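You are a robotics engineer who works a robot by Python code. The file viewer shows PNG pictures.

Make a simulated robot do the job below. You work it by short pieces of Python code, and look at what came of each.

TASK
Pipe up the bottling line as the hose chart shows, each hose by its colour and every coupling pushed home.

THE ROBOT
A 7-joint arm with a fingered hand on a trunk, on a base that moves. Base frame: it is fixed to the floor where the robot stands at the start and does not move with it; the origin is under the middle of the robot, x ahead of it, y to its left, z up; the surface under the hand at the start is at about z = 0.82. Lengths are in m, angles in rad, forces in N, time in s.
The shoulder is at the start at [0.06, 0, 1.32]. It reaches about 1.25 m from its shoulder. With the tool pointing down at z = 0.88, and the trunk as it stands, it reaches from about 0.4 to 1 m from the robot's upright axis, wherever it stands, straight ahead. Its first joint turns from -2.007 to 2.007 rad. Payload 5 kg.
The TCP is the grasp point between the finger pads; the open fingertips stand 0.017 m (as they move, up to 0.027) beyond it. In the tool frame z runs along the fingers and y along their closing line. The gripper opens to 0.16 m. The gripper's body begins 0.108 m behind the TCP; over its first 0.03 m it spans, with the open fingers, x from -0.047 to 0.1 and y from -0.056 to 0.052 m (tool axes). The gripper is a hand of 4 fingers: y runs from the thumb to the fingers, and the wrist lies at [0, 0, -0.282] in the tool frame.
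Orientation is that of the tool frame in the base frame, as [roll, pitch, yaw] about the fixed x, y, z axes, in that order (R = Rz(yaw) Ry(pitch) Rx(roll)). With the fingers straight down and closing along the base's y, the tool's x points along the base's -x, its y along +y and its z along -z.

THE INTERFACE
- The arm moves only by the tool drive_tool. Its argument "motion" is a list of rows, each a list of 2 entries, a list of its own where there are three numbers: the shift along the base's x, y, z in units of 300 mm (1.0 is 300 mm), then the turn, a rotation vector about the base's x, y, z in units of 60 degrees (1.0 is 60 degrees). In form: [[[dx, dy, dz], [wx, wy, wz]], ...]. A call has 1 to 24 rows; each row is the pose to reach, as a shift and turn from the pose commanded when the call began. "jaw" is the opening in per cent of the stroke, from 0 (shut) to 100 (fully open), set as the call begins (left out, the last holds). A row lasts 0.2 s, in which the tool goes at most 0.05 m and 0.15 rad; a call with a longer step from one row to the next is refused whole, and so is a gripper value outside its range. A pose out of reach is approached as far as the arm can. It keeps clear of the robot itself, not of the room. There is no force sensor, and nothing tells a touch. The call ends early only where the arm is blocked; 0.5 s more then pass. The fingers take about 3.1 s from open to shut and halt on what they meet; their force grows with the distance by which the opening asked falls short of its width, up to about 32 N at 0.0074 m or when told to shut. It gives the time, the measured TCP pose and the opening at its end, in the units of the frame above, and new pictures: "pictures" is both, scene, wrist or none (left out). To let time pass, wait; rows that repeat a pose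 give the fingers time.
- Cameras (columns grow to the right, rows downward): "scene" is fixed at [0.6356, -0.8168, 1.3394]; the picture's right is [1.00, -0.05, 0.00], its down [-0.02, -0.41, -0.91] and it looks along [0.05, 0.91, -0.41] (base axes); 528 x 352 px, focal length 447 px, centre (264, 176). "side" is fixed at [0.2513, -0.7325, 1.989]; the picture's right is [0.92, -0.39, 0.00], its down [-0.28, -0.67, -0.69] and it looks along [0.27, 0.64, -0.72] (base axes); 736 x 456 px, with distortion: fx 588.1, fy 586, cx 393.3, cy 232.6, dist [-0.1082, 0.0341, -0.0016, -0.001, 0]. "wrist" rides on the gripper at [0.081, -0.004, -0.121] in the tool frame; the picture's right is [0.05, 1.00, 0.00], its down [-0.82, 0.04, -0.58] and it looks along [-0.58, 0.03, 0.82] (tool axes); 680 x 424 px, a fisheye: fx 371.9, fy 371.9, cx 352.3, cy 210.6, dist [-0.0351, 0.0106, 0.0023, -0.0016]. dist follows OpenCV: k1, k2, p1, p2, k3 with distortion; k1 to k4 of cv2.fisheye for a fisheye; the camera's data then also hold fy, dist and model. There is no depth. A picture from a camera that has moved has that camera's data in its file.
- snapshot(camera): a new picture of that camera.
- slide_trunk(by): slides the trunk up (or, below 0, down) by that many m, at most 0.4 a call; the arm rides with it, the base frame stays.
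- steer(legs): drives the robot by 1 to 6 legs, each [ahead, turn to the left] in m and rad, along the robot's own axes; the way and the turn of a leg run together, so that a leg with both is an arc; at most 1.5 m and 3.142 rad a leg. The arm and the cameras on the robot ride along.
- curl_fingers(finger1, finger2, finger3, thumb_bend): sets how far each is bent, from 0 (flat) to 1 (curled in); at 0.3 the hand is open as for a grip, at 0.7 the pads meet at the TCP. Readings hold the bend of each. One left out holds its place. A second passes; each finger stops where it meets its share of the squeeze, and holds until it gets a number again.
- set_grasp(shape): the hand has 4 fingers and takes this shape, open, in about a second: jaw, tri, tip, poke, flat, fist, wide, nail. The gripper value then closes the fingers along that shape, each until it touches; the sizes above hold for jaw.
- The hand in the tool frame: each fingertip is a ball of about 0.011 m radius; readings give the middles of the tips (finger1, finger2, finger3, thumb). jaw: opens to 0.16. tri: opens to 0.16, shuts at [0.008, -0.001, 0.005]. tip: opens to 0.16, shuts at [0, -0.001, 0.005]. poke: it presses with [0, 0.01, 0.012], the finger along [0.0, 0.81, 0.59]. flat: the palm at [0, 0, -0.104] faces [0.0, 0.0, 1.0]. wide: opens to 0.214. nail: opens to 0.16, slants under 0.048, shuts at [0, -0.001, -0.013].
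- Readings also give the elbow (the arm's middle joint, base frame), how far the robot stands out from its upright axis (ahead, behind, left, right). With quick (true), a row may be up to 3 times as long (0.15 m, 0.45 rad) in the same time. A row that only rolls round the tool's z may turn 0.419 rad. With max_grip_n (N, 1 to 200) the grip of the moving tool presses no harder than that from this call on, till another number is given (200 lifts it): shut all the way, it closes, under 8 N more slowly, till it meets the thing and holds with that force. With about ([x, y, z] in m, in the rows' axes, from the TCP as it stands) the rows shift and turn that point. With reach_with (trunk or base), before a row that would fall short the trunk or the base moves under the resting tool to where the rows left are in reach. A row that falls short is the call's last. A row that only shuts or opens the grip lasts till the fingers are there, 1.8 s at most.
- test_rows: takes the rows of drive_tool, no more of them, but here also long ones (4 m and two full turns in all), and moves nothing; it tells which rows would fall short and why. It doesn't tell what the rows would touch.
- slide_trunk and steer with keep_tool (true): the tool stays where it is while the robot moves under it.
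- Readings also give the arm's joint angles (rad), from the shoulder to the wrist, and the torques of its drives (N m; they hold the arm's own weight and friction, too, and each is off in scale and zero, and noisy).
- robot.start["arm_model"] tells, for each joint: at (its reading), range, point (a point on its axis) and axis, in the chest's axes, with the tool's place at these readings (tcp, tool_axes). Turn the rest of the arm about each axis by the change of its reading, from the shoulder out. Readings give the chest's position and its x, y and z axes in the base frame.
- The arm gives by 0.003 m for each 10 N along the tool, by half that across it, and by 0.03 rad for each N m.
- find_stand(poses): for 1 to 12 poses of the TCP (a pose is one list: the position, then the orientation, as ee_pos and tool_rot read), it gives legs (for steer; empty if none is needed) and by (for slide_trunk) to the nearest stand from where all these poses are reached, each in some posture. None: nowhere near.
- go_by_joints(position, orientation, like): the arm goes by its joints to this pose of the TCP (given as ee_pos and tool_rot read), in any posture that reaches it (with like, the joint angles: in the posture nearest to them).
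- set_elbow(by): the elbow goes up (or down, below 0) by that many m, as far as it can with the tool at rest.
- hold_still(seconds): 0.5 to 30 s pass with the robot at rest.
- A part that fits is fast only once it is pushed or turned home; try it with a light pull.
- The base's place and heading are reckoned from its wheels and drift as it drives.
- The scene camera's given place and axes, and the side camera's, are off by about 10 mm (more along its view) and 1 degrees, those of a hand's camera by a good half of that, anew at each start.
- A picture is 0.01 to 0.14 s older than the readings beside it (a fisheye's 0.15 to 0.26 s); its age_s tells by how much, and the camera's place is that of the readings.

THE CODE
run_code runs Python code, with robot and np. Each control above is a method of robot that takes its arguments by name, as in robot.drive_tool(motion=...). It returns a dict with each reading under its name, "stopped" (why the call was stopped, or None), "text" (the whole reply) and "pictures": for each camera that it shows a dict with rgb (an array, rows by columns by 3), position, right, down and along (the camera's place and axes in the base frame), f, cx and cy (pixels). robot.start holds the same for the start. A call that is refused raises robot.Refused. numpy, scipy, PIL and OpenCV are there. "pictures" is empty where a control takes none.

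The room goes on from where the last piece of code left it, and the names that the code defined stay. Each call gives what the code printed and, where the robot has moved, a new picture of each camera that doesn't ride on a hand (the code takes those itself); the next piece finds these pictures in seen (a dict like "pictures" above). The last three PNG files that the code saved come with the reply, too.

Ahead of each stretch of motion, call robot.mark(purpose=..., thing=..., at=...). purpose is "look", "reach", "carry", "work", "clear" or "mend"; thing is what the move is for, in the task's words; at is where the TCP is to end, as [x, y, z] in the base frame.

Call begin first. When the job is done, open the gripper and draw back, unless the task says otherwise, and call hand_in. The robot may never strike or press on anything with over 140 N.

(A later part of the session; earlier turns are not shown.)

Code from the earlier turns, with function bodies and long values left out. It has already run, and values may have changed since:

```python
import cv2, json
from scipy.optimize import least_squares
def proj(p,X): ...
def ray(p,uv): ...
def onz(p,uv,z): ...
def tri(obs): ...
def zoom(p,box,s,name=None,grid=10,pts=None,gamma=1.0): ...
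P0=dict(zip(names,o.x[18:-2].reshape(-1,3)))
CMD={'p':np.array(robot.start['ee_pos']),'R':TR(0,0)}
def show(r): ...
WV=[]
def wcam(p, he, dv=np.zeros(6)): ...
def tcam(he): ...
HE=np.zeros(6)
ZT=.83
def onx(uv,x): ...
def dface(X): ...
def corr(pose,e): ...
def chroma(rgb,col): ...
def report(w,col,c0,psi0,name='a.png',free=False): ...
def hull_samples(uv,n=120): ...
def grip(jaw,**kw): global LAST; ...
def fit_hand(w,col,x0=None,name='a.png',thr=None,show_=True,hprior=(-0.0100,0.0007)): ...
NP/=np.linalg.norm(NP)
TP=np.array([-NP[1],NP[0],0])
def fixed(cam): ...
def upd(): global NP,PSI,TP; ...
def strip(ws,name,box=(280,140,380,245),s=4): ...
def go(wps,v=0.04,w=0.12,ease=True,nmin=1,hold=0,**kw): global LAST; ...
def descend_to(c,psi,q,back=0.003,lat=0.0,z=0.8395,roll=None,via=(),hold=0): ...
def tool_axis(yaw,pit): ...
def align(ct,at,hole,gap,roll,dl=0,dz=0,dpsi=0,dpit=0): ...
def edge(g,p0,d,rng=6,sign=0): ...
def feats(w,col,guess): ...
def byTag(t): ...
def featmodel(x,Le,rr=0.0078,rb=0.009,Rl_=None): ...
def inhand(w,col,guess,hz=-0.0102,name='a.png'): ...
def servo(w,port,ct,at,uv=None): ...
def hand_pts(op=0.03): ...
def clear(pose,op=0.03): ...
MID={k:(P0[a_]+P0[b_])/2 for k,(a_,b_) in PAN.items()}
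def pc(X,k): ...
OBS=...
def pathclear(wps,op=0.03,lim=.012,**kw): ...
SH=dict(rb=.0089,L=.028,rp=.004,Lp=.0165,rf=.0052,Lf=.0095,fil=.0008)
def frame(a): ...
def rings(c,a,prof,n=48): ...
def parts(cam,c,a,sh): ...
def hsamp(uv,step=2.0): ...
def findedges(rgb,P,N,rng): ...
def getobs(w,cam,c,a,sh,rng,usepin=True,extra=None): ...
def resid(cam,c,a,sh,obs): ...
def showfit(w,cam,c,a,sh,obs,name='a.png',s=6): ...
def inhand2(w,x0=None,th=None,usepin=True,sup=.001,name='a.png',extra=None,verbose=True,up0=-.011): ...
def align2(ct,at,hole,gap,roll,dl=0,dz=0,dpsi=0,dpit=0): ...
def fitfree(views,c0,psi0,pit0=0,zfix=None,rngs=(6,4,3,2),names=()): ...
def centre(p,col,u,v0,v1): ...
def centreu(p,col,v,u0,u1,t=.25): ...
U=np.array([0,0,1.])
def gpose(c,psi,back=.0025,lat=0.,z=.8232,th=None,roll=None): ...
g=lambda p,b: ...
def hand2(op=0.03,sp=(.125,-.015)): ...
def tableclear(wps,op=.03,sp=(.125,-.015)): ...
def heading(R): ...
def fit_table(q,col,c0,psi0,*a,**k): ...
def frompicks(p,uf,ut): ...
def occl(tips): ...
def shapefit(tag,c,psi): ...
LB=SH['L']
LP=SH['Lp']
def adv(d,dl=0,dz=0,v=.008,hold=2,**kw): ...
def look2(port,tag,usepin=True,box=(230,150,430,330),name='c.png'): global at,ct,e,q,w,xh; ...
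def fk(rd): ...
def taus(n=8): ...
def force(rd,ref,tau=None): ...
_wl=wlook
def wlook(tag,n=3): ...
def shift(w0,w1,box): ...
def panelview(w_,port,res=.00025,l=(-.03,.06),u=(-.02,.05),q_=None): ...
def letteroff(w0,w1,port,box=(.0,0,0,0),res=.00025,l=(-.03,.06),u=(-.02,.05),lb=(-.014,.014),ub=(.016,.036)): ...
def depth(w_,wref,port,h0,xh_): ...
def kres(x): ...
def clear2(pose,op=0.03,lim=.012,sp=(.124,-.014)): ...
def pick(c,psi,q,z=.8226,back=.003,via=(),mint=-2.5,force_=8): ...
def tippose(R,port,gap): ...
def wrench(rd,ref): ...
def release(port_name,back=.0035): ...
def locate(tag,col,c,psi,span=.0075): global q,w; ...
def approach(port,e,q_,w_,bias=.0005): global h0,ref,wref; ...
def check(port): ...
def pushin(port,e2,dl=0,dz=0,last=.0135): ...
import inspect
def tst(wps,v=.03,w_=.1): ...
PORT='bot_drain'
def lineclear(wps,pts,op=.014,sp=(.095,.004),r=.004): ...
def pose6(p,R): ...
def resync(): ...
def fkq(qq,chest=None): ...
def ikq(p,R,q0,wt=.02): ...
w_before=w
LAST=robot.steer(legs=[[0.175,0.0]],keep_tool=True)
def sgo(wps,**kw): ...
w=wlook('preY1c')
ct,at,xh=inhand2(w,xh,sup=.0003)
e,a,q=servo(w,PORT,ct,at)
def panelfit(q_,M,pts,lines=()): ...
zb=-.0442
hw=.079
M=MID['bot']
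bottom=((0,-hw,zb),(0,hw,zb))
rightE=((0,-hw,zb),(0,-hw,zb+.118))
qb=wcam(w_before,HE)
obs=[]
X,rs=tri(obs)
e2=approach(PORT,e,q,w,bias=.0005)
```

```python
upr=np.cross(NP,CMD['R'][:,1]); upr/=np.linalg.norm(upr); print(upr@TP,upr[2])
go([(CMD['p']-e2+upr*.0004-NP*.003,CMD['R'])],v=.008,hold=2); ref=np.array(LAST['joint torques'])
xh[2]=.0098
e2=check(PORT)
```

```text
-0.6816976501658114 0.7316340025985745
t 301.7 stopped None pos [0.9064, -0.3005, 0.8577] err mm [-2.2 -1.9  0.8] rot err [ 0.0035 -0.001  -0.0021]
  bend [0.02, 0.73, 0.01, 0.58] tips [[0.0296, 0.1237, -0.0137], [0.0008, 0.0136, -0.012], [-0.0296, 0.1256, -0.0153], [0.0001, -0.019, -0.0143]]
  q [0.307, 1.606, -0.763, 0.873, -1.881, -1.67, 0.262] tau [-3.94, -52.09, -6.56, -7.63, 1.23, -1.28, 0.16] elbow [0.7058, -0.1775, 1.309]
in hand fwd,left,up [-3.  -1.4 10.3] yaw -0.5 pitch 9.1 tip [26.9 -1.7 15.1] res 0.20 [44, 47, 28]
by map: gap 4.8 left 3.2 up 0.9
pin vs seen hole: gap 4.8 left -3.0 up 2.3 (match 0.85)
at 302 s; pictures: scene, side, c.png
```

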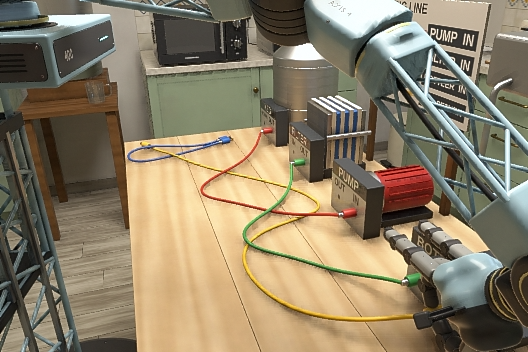

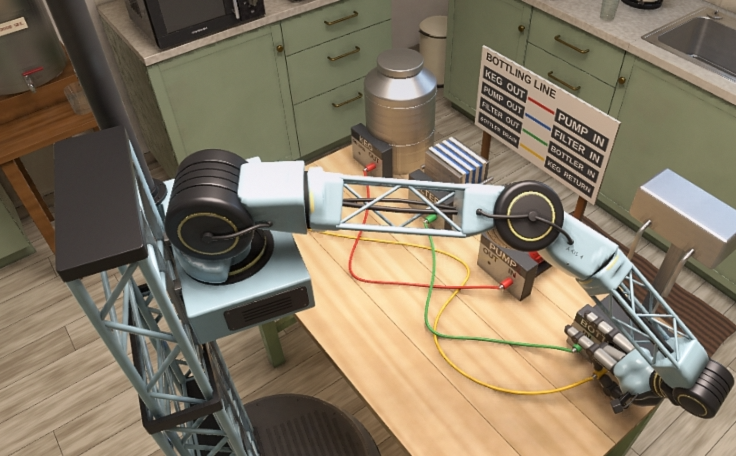

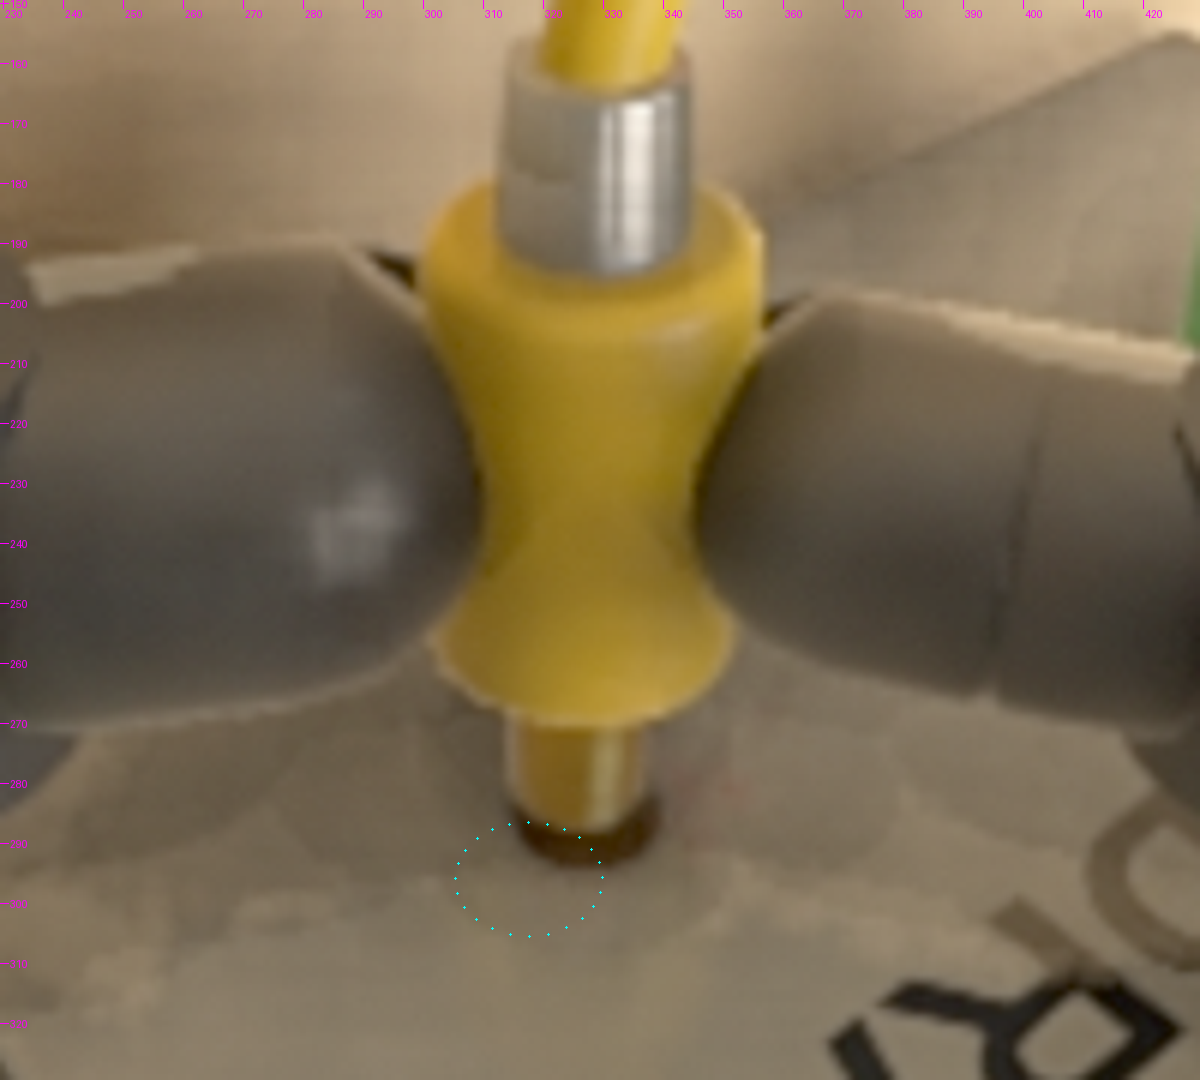

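```python
Ws=WV[-3:]
tau=[np.array(p['L']['joint torques']) for p in Ws]
print('F step1',force(Ws[1]['L'],tau[0]),'F step2',force(Ws[2]['L'],tau[1]),'total',force(Ws[2]['L'],tau[0]))
for dl_ in (0,-.003,-.0055,-.008):
    q0_=wcam(Ws[0],HE); d=ray(q0_,np.array([328.4,308.48])); Hh=q0_['position']+d*((P0[PORT]+NP*dl_-q0_['position'])@NP)/(d@NP)
    print('delta',dl_,'hole vs map',np.round([(Hh-P0[PORT])@TP*1000,(Hh-P0[PORT])[2]*1000],1))
# stereo on the letters between the views
g=lambda im:cv2.GaussianBlur(im.astype(np.float32).mean(2),(0,0),1.)
Pk=P0[PORT].copy()
for dl_ in (.003,0,-.003,-.006,-.009):
    P0[PORT]=Pk+NP*dl_
    print(dl_,[np.round(letteroff(WV[-3],k,PORT)[0]*1000,1) for k in (WV[-8+1],WV[-6],WV[-5],WV[-4],WV[-2],WV[-1]) ])
P0[PORT]=Pk
print([k.get('tag') for k in WV[-8:]])
```

```text
F step1 [ 1.   0.1 -0.1] F step2 [ 2.8  2.  -1.4] total [ 3.7  2.1 -1.5]
delta 0 hole vs map [ 4.5 -1.5]
delta -0.003 hole vs map [3.  0.2]
delta -0.0055 hole vs map [1.8 1.6]
delta -0.008 hole vs map [0.6 3. ]
0.003 [array([-2.5,  1.6]), array([-2.1,  1.8]), array([-1.1,  1.3]), array([-2.6, -0.3]), array([ 1. , -0.2]), array([1.9, 0. ])]
0 [array([-1.8,  1.4]), array([-1.5,  1.6]), array([-0.3,  1.4]), array([-1.8, -0.2]), array([ 0.9, -0. ]), array([1.8, 0.1])]
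-0.003 [array([-1.2,  1.2]), array([-0.9,  1.5]), array([0.5, 1.5]), array([-0.9, -0.2]), array([0.8, 0.1]), array([1.7, 0.3])]
-0.006 [array([-0.5,  1. ]), array([-0.2,  1.3]), array([1.3, 1.5]), array([-0.1, -0.1]), array([0.5, 0.3]), array([1.5, 0.4])]
-0.009 [array([0.2, 0.9]), array([0.4, 1.1]), array([2.1, 1.6]), array([0.8, 0. ]), array([0.4, 0.5]), array([1.3, 0.6])]
['liftY1p', 'preY1', 'preY1b', 'bent', 'preY1b', 'preY1c', 'gap3_bot_drain', 'gap3_bot_drain']
at 302 s; pictures: none, as the robot has not moved
```

```python
dl_=-.006
q0_=wcam(Ws[0],HE); d=ray(q0_,np.array([328.4,308.48])); Hh=q0_['position']+d*((Pk+NP*dl_-q0_['position'])@NP)/(d@NP)
P0[PORT]=Hh.copy(); h0=np.zeros(2); wref=Ws[0]
yl=CMD['R'][:,1]
for w_ in Ws:
    x_=xh.copy(); x_[2]=.0098; x_[4]=5.5 if w_ is not Ws[2] else 9
    c_,a_,x_=inhand2(w_,x_,sup=.0003,name=None); q_=wcam(w_,HE); off,sc=letteroff(wref,w_,PORT); H=P0[PORT]+TP*off[0]+U*off[1]
    C=q_['tcp']+q_['Rtool']@c_-H; A=q_['Rtool']@a_; T=C+A*(LB/2+LP)
    print('  centre n,y,up',np.round([C@NP*1e3,C@yl*1e3,C@upr*1e3],1),'tip',np.round([T@NP*1e3,T@yl*1e3,T@upr*1e3],1),'cmd-tcp',np.round([(w_['cmd']-q_['tcp'])@k*1e3 for k in (NP,yl,upr)],1))
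```

```text
in hand fwd,left,up [-2.4 -1.3  9.5] yaw 0.1 pitch 5.5 tip [27.7 -1.3 12.4] res 0.21 [43, 40, 29]
  centre n,y,up [-47.6  -1.   -0.6] tip [-17.4  -0.9  -0.6] cmd-tcp [-0.8  0.7  0.3]
in hand fwd,left,up [-2.8 -1.4 10. ] yaw -0.2 pitch 6.1 tip [27.2 -1.5 13.1] res 0.20 [42, 42, 29]
  centre n,y,up [-29.1  -1.1  -2.4] tip [ 1.1 -1.1 -2. ] cmd-tcp [ 0.8  0.8 -0.7]
in hand fwd,left,up [-2.8 -1.4 10.1] yaw -0.5 pitch 9.2 tip [27.  -1.7 15. ] res 0.21 [44, 47, 28]
  centre n,y,up [-28.8  -0.6  -3.4] tip [ 1.3 -0.9 -1.3] cmd-tcp [ 2.3  0.5 -1.4]
at 302 s; pictures: none, as the robot has not moved
```

```python
def axischeck(tag='ax',usepin=True):
    global w,q,ct,at,xh
    yl=CMD['R'][:,1]; upr=np.cross(NP,yl); upr/=np.linalg.norm(upr)
    xh[2]=.0098; look2(PORT,tag,usepin=usepin); off,sc=letteroff(wref,w,PORT); H=P0[PORT]+TP*(h0+off)[0]+U*(h0+off)[1]
    C=q['tcp']+q['Rtool']@ct-H; A=q['Rtool']@at; T=C+A*(LB/2+LP)
    print('  centre n,y,up',np.round([C@NP*1e3,C@yl*1e3,C@upr*1e3],1),'tip',np.round([T@NP*1e3,T@yl*1e3,T@upr*1e3],1),'cmd-tcp',np.round([(CMD['p']-q['tcp'])@k*1e3 for k in (NP,yl,upr)],1),'match %.2f'%sc)
    return C,T
go([(CMD['p']+upr*.0043+yl*.0004-NP*.001,CMD['R'])],v=.004,hold=2); print('F',force(LAST,tau[0]))
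C,T=axischeck()
```

```text
t 302.6 stopped None pos [0.9099, -0.3016, 0.8594] err mm [ 1.6 -0.2 -0.9] rot err [ 0.0015 -0.0014  0.0009]
  bend [0.02, 0.73, 0.01, 0.58] tips [[0.0296, 0.1237, -0.0137], [0.0008, 0.0136, -0.012], [-0.0296, 0.1256, -0.0153], [0.0001, -0.019, -0.0143]]
  q [0.309, 1.604, -0.764, 0.869, -1.883, -1.676, 0.264] tau [-2.85, -51.49, -9.87, -7.13, 0.4, -1.72, 0.25] elbow [0.7025, -0.18, 1.3089]
F [0.4 1.3 0.4]
in hand fwd,left,up [-2.9 -1.5 10.1] yaw -0.7 pitch 6.8 tip [27.1 -1.9 13.7] res 0.30 [42, 43, 29]
by map: gap -3.1 left 0.2 up -0.4
  centre n,y,up [-27.1   0.5  -1.5] tip [ 3.1  0.2 -0.8] cmd-tcp [-0.5  1.4 -0.1] match 0.92
at 303 s; pictures: scene, side, c.png
```

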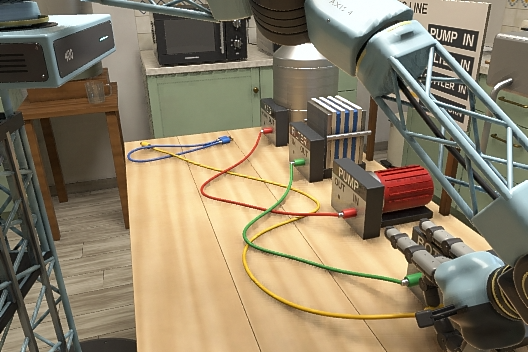

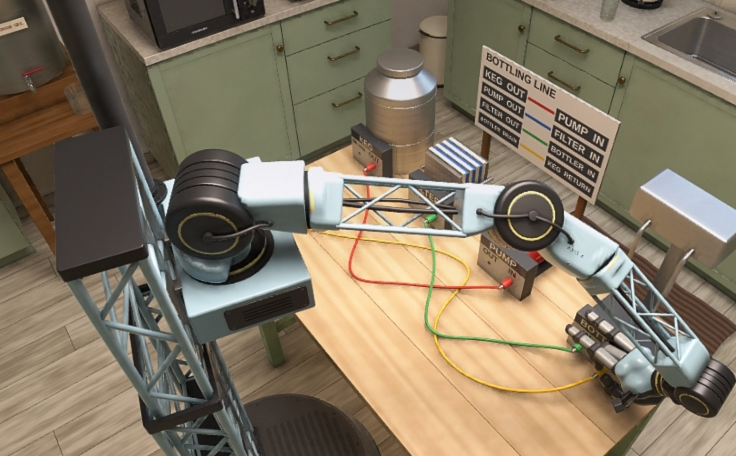

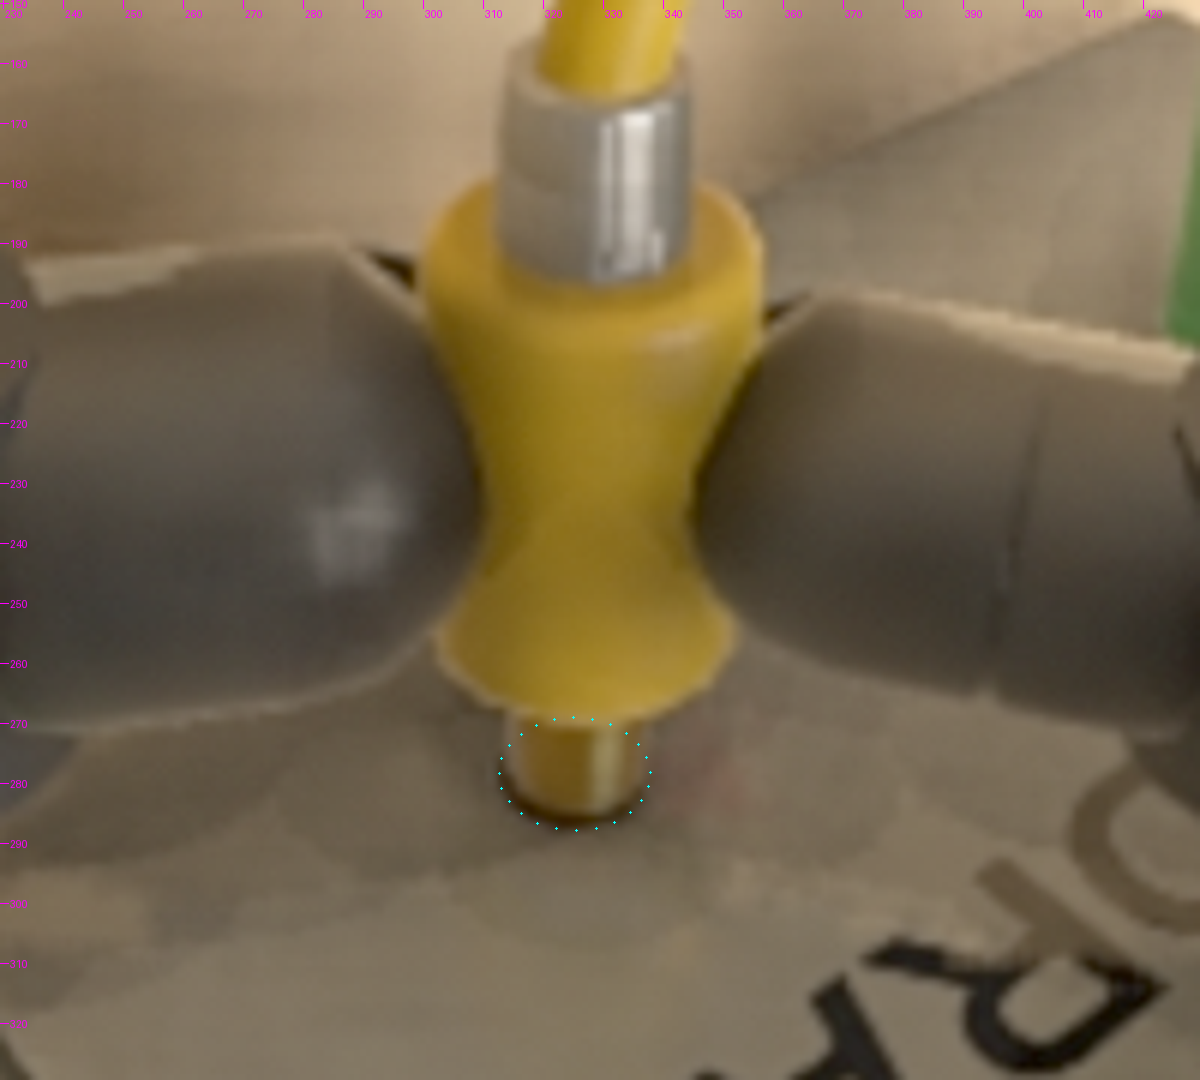

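```python
ref=.5*(np.array(LAST['joint torques'])+tau[0])
go([(CMD['p']+upr*.0010-yl*.0007+NP*.006,CMD['R'])],v=.003,hold=0); F=force(LAST,ref); print('F',F)
if -1.5<F[0]<8 and np.abs(F[1:]).max()<4.5:
    adv(.007,v=.003); print('F',force(LAST,ref))
C,T=axischeck(usepin=False); depth(w,wref,PORT,h0,xh); zoom(w,(0,0,680,424),1.6,'a.png',grid=50,gamma=.8)
```

```text
t 303.7 stopped None pos [0.9135, -0.3019, 0.8587] err mm [-0.9 -0.8 -1.9] rot err [ 0.0015 -0.0014  0.0009]
  bend [0.02, 0.73, 0.01, 0.58] tips [[0.0296, 0.1237, -0.0137], [-0.0004, 0.0154, -0.012], [-0.0296, 0.1256, -0.0153], [0.0001, -0.019, -0.0143]]
  q [0.316, 1.611, -0.764, 0.84, -1.883, -1.681, 0.281] tau [-0.72, -54.4, -9.85, -7.19, 0.69, -0.57, 0.23] elbow [0.7034, -0.1822, 1.3043]
F [ 2.1 -4.1  0.1]
t 304.9 stopped None pos [0.9168, -0.3007, 0.8606] err mm [-4.4 -1.4  0. ] rot err [ 0.0015 -0.0014 -0.0011]
  bend [0.02, 0.73, 0.01, 0.58] tips [[0.0296, 0.1237, -0.0137], [-0.0004, 0.0154, -0.012], [-0.0296, 0.1256, -0.0153], [0.0001, -0.019, -0.0143]]
  q [0.318, 1.616, -0.763, 0.822, -1.881, -1.682, 0.297] tau [-4.86, -55.97, -7.48, -9.23, 2.15, -0.02, 0.25] elbow [0.7055, -0.1813, 1.3016]
F [ 8.1 -2.8 -1.6]
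in hand fwd,left,up [-2.8 -1.2  9.5] yaw 0.8 pitch 6.7 tip [27.2 -0.8 13. ] res 0.20 [47, 0, 28]
by map: gap -11.8 left 0.4 up 0.9
  centre n,y,up [-18.4  -0.1   0.2] tip [11.8  0.3  0.9] cmd-tcp [ 3.8  0.8 -0.5] match 0.75
body front to panel 3.7 mm (ray shift -0.8, match 0.75)
at 305 s; pictures: scene, side, c.png, a.png
```

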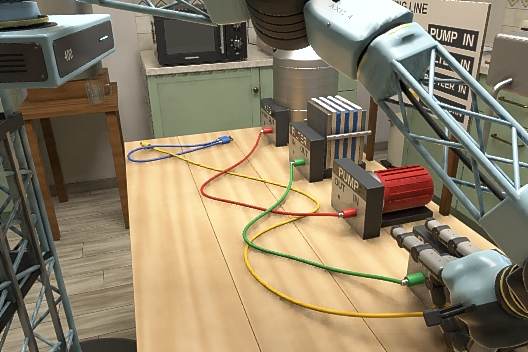

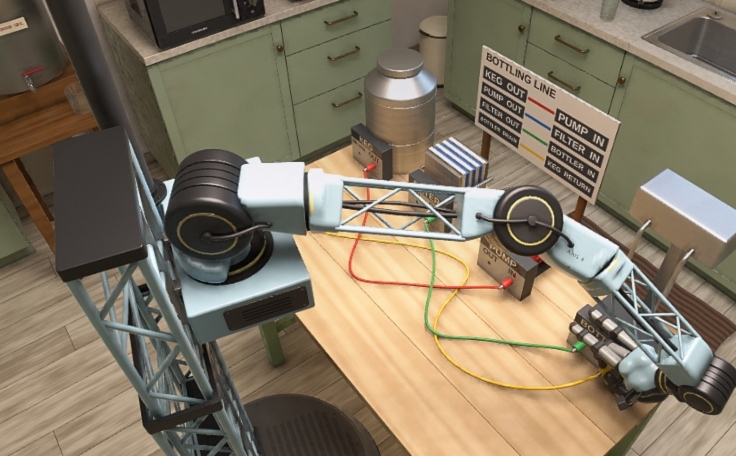

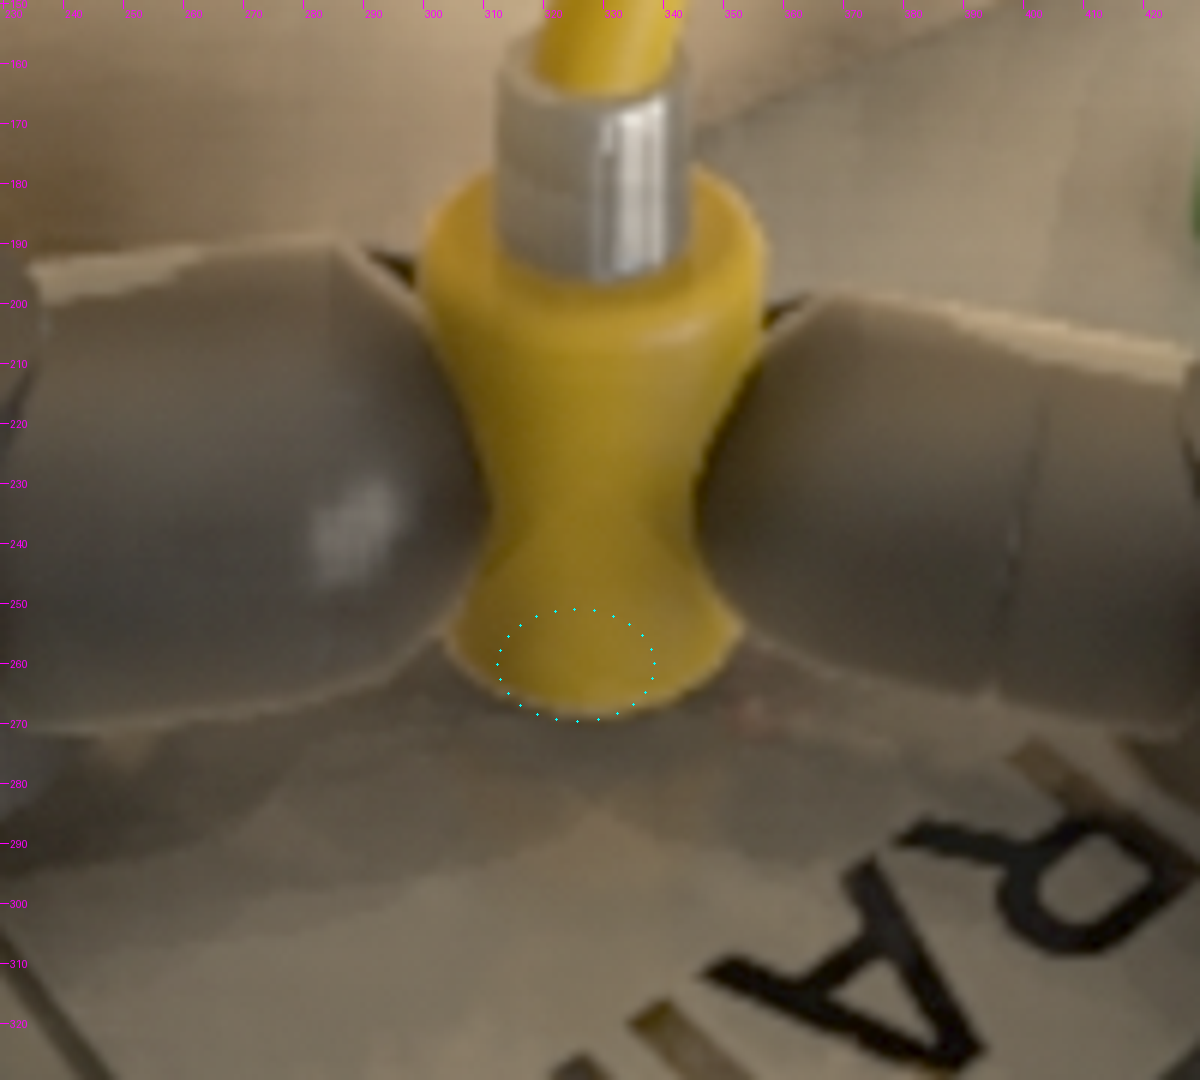

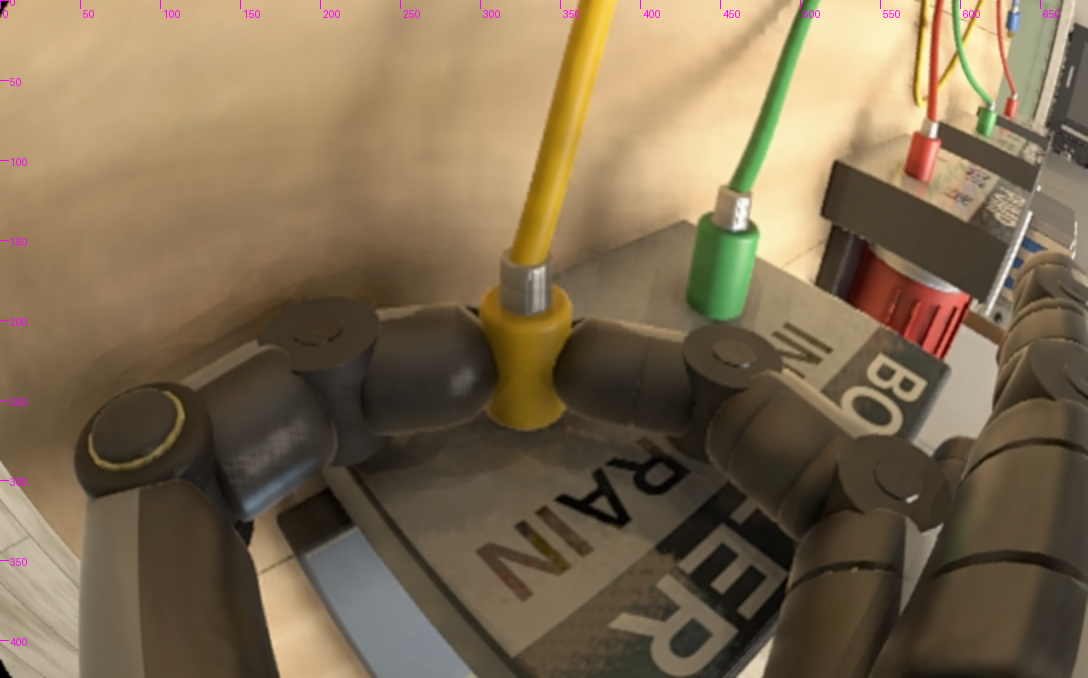

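```python
go([(CMD['p']-NP*.003,CMD['R'])],v=.003,hold=3,max_grip_n=1); print('F',force(LAST,ref))
C,T=axischeck(usepin=False); depth(w,wref,PORT,h0,xh)
```

```text
t 305.8 stopped None pos [0.9167, -0.3007, 0.8608] err mm [-1.5 -0.6  0.2] rot err [ 0.0015 -0.0014  0.0009]
  bend [0.01, 0.73, 0.01, 0.57] tips [[0.0294, 0.1244, -0.0152], [-0.0004, 0.0154, -0.012], [-0.0296, 0.1256, -0.0153], [0.0001, -0.019, -0.0143]]
  q [0.318, 1.614, -0.763, 0.826, -1.881, -1.682, 0.293] tau [-2.25, -52.81, -8.97, -7.75, 1.05, -1.09, 0.37] elbow [0.7002, -0.1818, 1.3075]
F [ 2.8 -1.1 -0.2]
in hand fwd,left,up [-2.6 -1.4  9.4] yaw 0.2 pitch 7.5 tip [27.3 -1.3 13.3] res 0.19 [46, 0, 28]
by map: gap -11.9 left -0.1 up 1.1
  centre n,y,up [-18.3   0.1  -0.2] tip [11.9  0.2  1. ] cmd-tcp [ 0.9  0.5 -0.6] match 0.75
body front to panel 3.7 mm (ray shift -0.5, match 0.75)
at 306 s; pictures: scene, side, c.png
```

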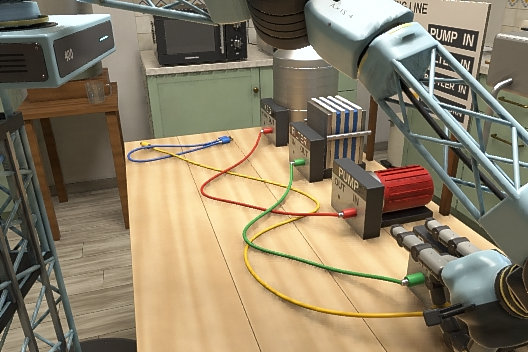

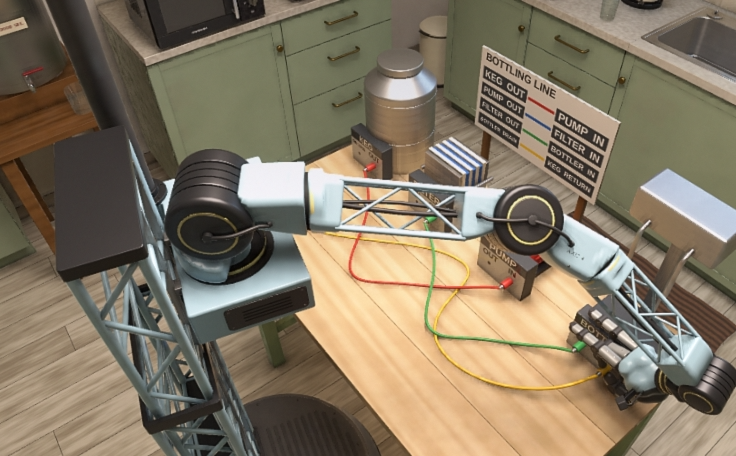

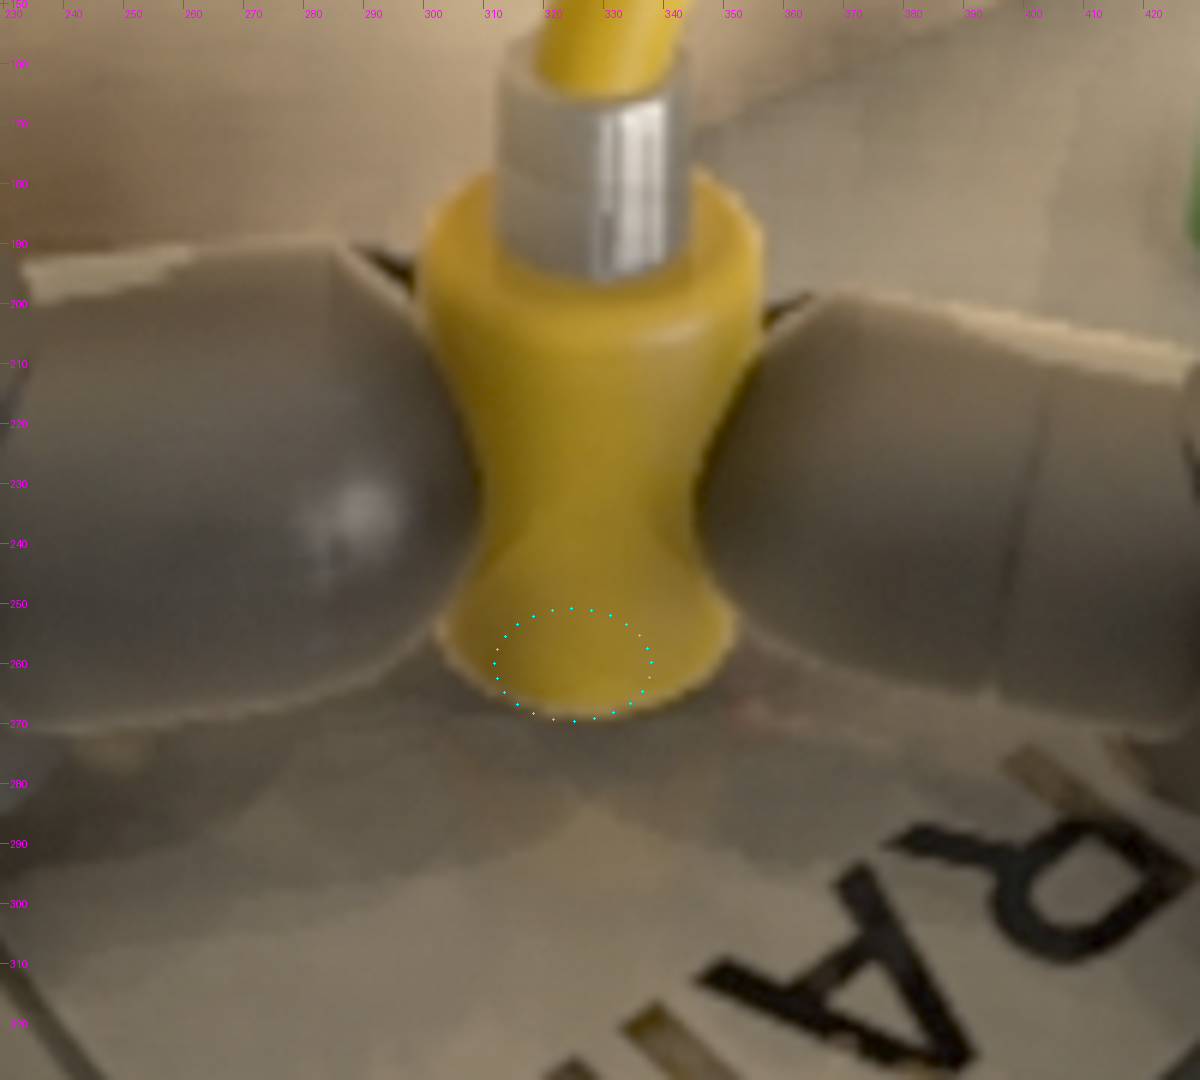

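```python
go([(CMD['p']-NP*.0008,CMD['R'])],hold=1,jaw=14,max_grip_n=22)
go([(CMD['p']-NP*.0052,CMD['R'])],v=.004,hold=1)
w=wlook('regrip'); xh0=xh.copy(); xh0[0]+=.005; ct,at,xh=inhand2(w,xh0,sup=.0006,usepin=False); zoom(w,(0,0,680,424),1.6,'c.png',grid=50,gamma=.8)
```

```text
t 307.4 stopped None pos [0.9163, -0.3003, 0.86] err mm [-1.2 -0.  -0.6] rot err [ 0.0013 -0.0004  0.0019]
  bend [0.01, 0.7, 0.01, 0.55] tips [[0.0294, 0.1244, -0.0152], [-0.0004, 0.0221, -0.0112], [-0.0296, 0.1256, -0.0153], [-0.0001, -0.0256, -0.0131]]
  q [0.316, 1.614, -0.763, 0.827, -1.881, -1.682, 0.291] tau [-1.02, -51.08, -9.42, -6.17, 0.26, -1.58, 0.2] elbow [0.7029, -0.1818, 1.3043]
t 308.3 stopped None pos [0.9123, -0.3012, 0.8606] err mm [-0.1  0.4  0. ] rot err [ 0.0015 -0.0014  0.0019]
  bend [0.01, 0.7, 0.01, 0.55] tips [[0.0294, 0.1244, -0.0152], [-0.0004, 0.0221, -0.0112], [-0.0296, 0.1256, -0.0153], [0.0005, -0.0244, -0.0145]]
  q [0.312, 1.607, -0.764, 0.85, -1.883, -1.681, 0.276] tau [-0.81, -52.15, -10.7, -6.76, 0.13, -1.52, 0.26] elbow [0.7043, -0.1834, 1.3069]
in hand fwd,left,up [ 2.  -0.7 10.7] yaw 0.2 pitch 7.6 tip [31.9 -0.6 14.7] res 0.20 [107, 0, 28]
at 308 s; pictures: scene, side, a.png, c.png
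```

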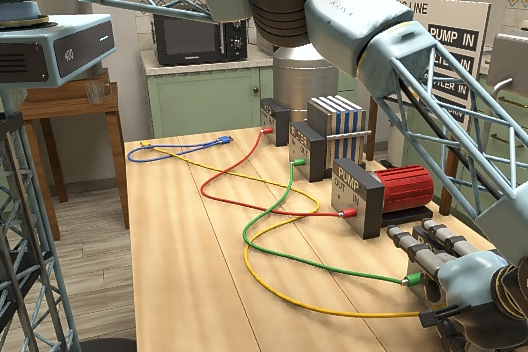

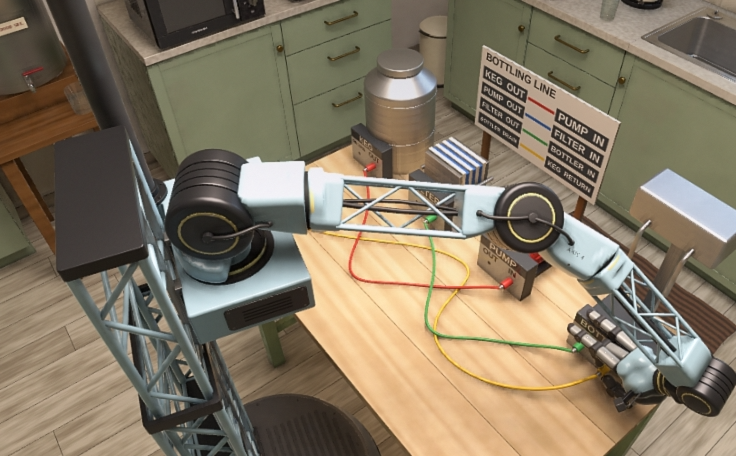

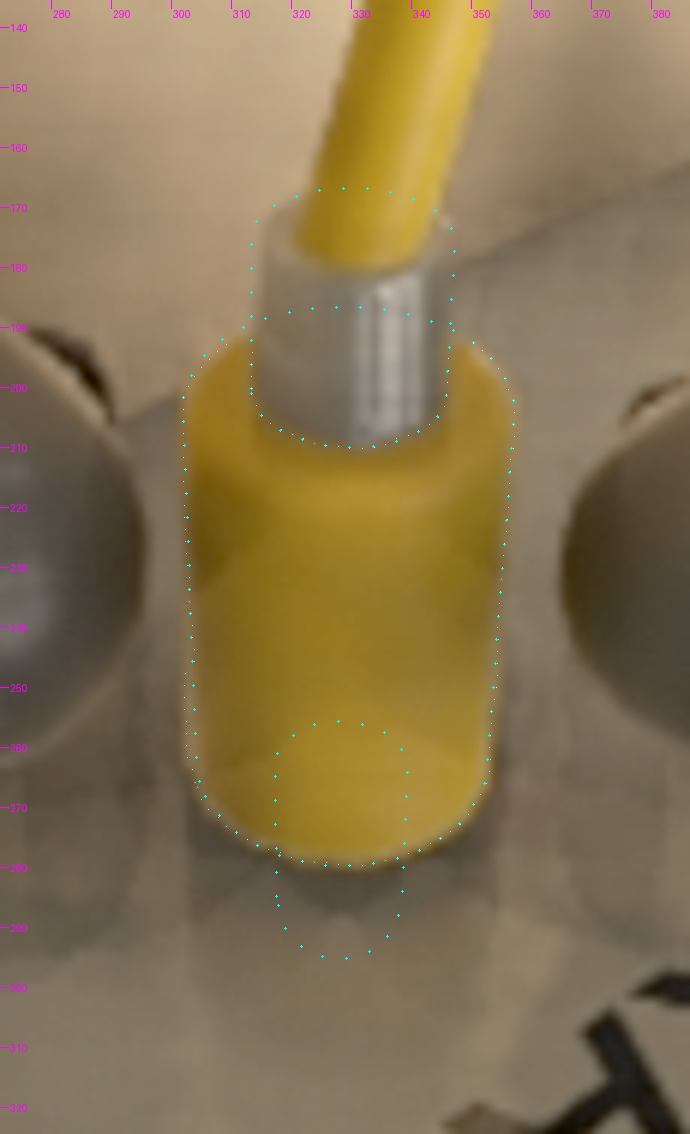

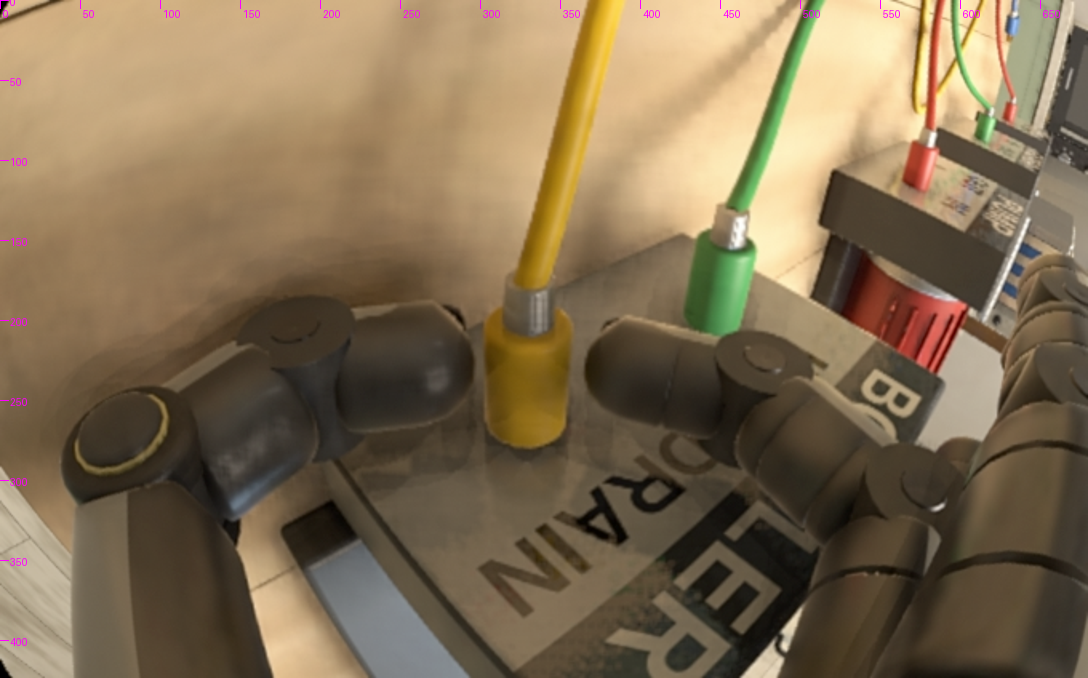

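```python
ref=np.array(LAST['joint torques'])
grip(7,max_grip_n=22); print('F',force(LAST,ref))
C,T=axischeck(usepin=False); depth(w,wref,PORT,h0,xh)
```

```text
t 309.6 stopped None pos [0.9123, -0.3014, 0.8611] err mm [-0.1  0.2  0.5] rot err [0.0062 0.0007 0.004 ]
  bend [0.14, 0.73, 0.08, 0.57] tips [[0.0298, 0.111, -0.0041], [-0.0004, 0.0143, -0.0133], [-0.03, 0.1169, -0.0094], [0.0006, -0.0192, -0.0152]]
  q [0.316, 1.609, -0.764, 0.845, -1.883, -1.684, 0.278] tau [0.17, -49.85, -9.36, -5.5, 0.21, -1.02, 0.36] elbow [0.7018, -0.1841, 1.3064]
  width 0.0114
F [ 0.5  0.3 -3. ]
in hand fwd,left,up [ 3.4 -1.4  9.7] yaw -0.2 pitch 8.4 tip [33.3 -1.5 14.1] res 0.18 [40, 0, 28]
by map: gap -12.6 left -0.5 up 1.4
  centre n,y,up [-17.5   0.1  -1. ] tip [12.6  0.1  0.6] cmd-tcp [ 0.2  0.4 -1. ] match 0.90
body front to panel 3.6 mm (ray shift 0.1, match 0.90)
at 310 s; pictures: scene, side, c.png
```

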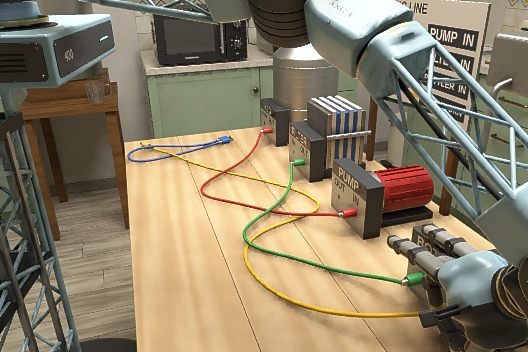

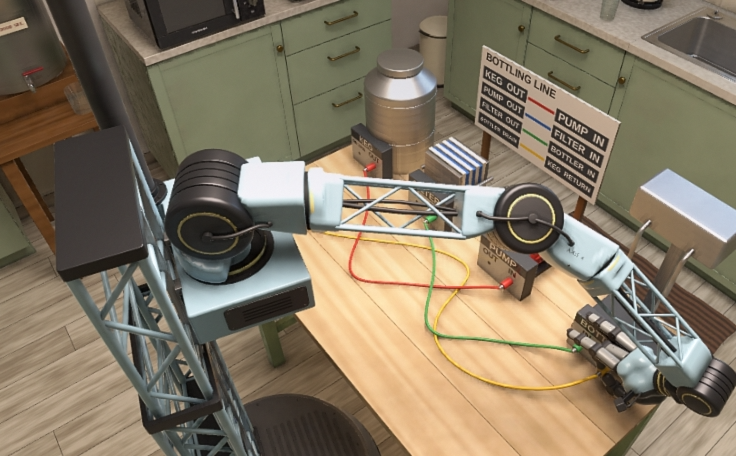

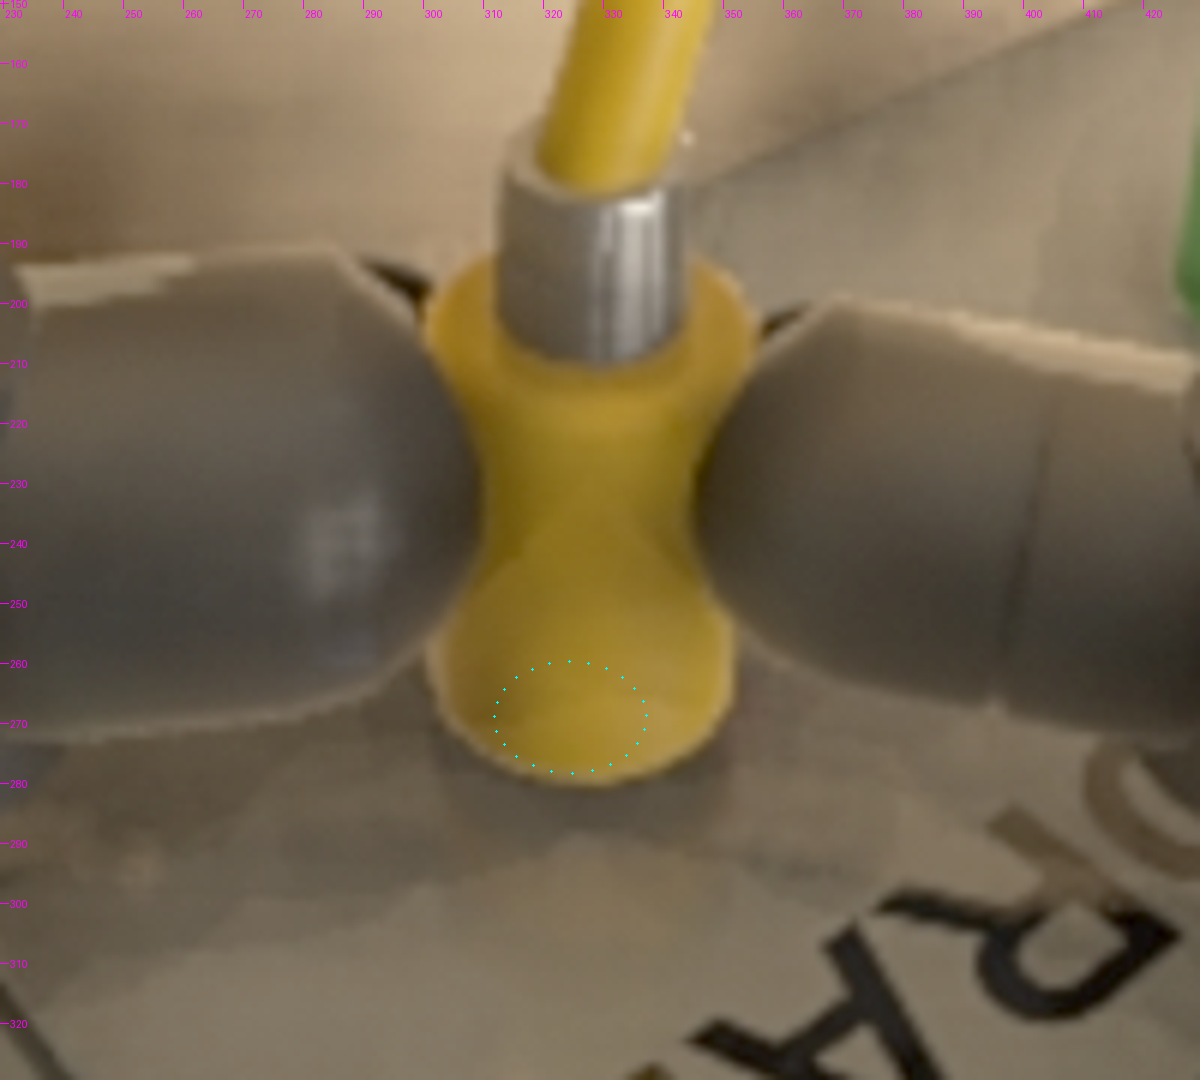

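```python
LAST=robot.curl_fingers(finger1=0,finger3=0); show(LAST)
adv(.011,v=.003); print('F',force(LAST,ref))
C,T=axischeck(usepin=False); depth(w,wref,PORT,h0,xh)
```

```text
t 310.6 stopped None pos [0.9108, -0.3027, 0.8608] err mm [-1.6 -1.1  0.2] rot err [0.0021 0.0008 0.0019]
  bend [0.04, 0.73, 0.0, 0.57] tips [[0.0301, 0.1203, -0.0114], [-0.0004, 0.0143, -0.0133], [-0.0303, 0.1269, -0.0174], [-0.0001, -0.0192, -0.0135]]
  q [0.314, 1.609, -0.766, 0.846, -1.883, -1.681, 0.276] tau [-1.61, -50.6, -10.18, -5.48, 0.34, -1.33, 0.3] elbow [0.7041, -0.1804, 1.3087]
t 312.1 stopped None pos [0.9191, -0.3009, 0.8599] err mm [-4.  -2.1 -0.7] rot err [ 0.0021  0.0008 -0.0001]
  bend [0.04, 0.73, 0.0, 0.57] tips [[0.0301, 0.1203, -0.0114], [-0.0006, 0.0153, -0.0118], [-0.0303, 0.1269, -0.0174], [-0.0004, -0.0192, -0.0155]]
  q [0.319, 1.618, -0.763, 0.813, -1.881, -1.684, 0.302] tau [-4.45, -54.1, -6.51, -8.66, 1.96, -0.38, 0.2] elbow [0.6997, -0.1846, 1.307]
F [ 7.7  0.5 -3.1]
in hand fwd,left,up [ 1.3 -0.5 10.3] yaw 0.0 pitch 7.3 tip [31.3 -0.5 14.2] res 0.35 [23, 0, 27]
by map: gap -17.4 left -0.8 up 1.5
  centre n,y,up [-12.8   0.4   1.4] tip [17.4  0.4  2.4] cmd-tcp [ 4.5  1.4 -1.1] match 0.72
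body front to panel -3.0 mm (ray shift -3.3, match 0.72)
at 312 s; pictures: scene, side, c.png
```

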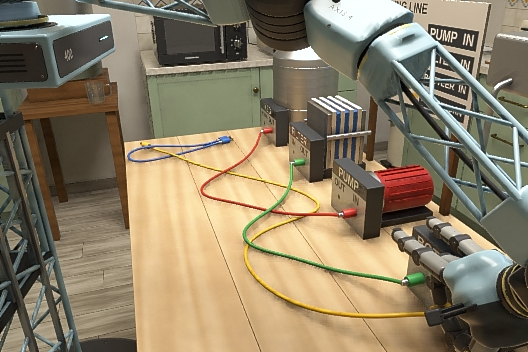

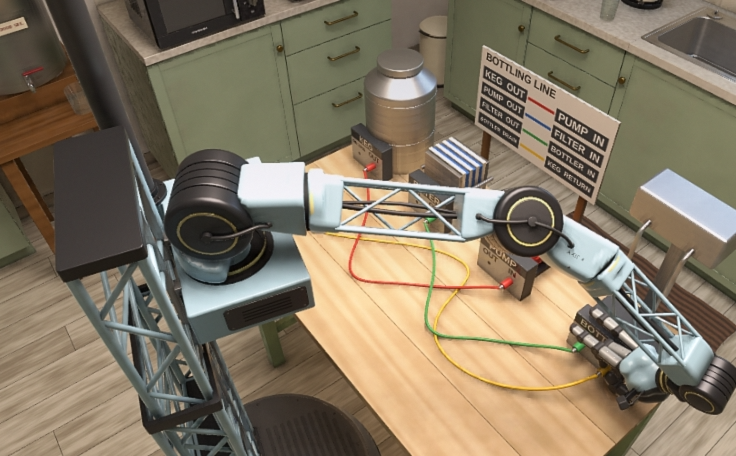

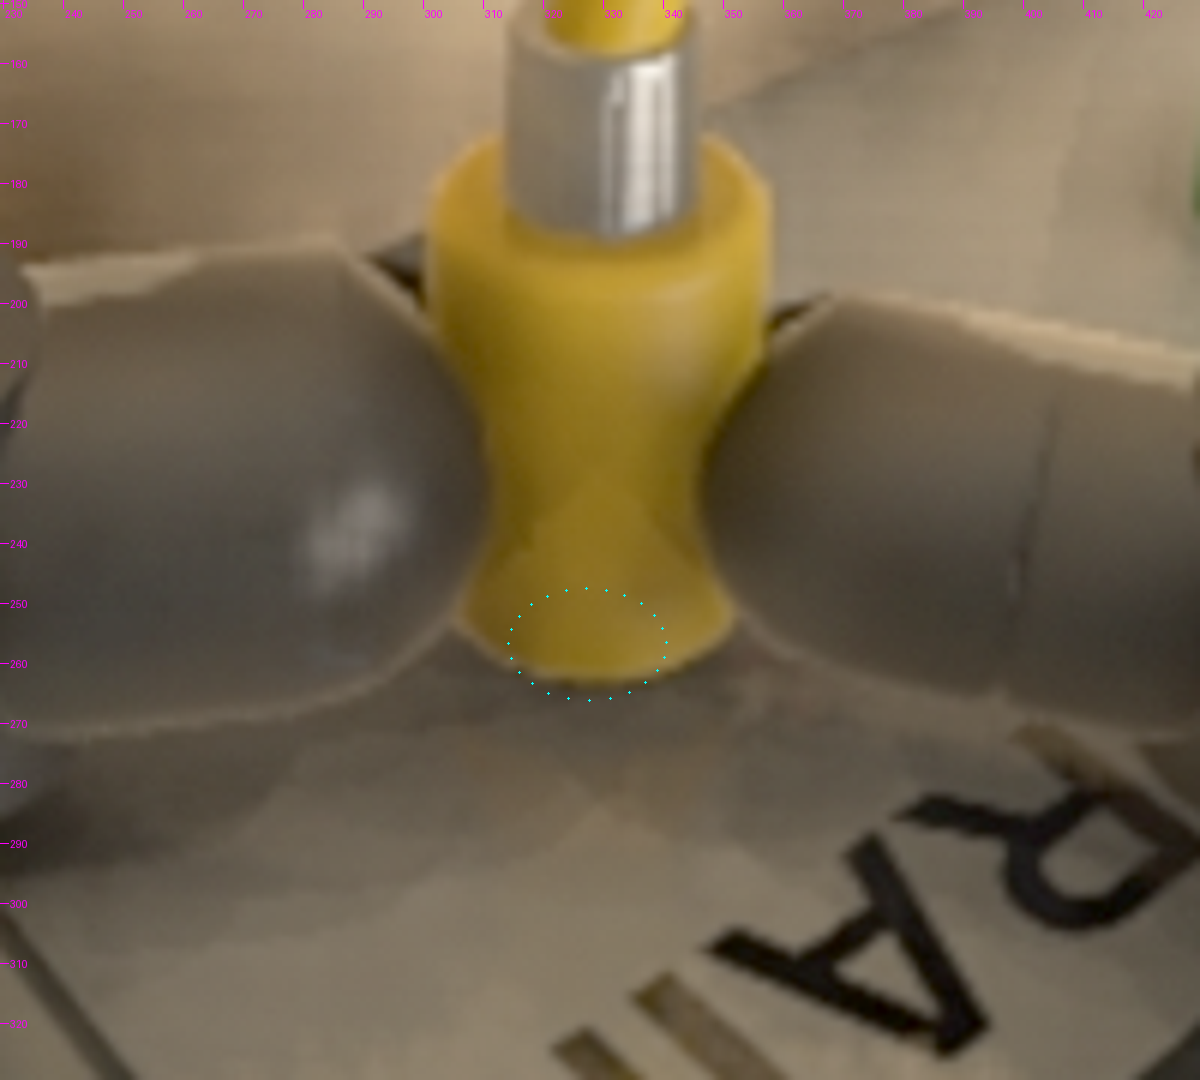

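```python
x_=xh.copy(); x_[0]=-.005; x_[2]=.0098; ct,at,xh=inhand2(w,x_,sup=.0004,usepin=False,name='c.png'); depth(w,wref,PORT,h0,xh)
wr=[k for k in WV if k.get('tag')=='regrip'][-1]; qr=wcam(wr,HE)
print(SH)
zoom(wr,(280,100,500,310),5,'a.png',grid=10,gamma=.7)
```

```text
in hand fwd,left,up [-5.1 -1.   8.9] yaw -0.1 pitch 7.0 tip [24.9 -1.1 12.5] res 0.21 [51, 0, 29]
body front to panel 4.1 mm (ray shift -0.8, match 0.72)
{'rb': 0.00896, 'L': 0.0281, 'rp': 0.00409, 'Lp': 0.01615, 'rf': 0.00526, 'Lf': 0.0095, 'fil': 0.0008}
at 312 s; pictures: c.png, a.png
```

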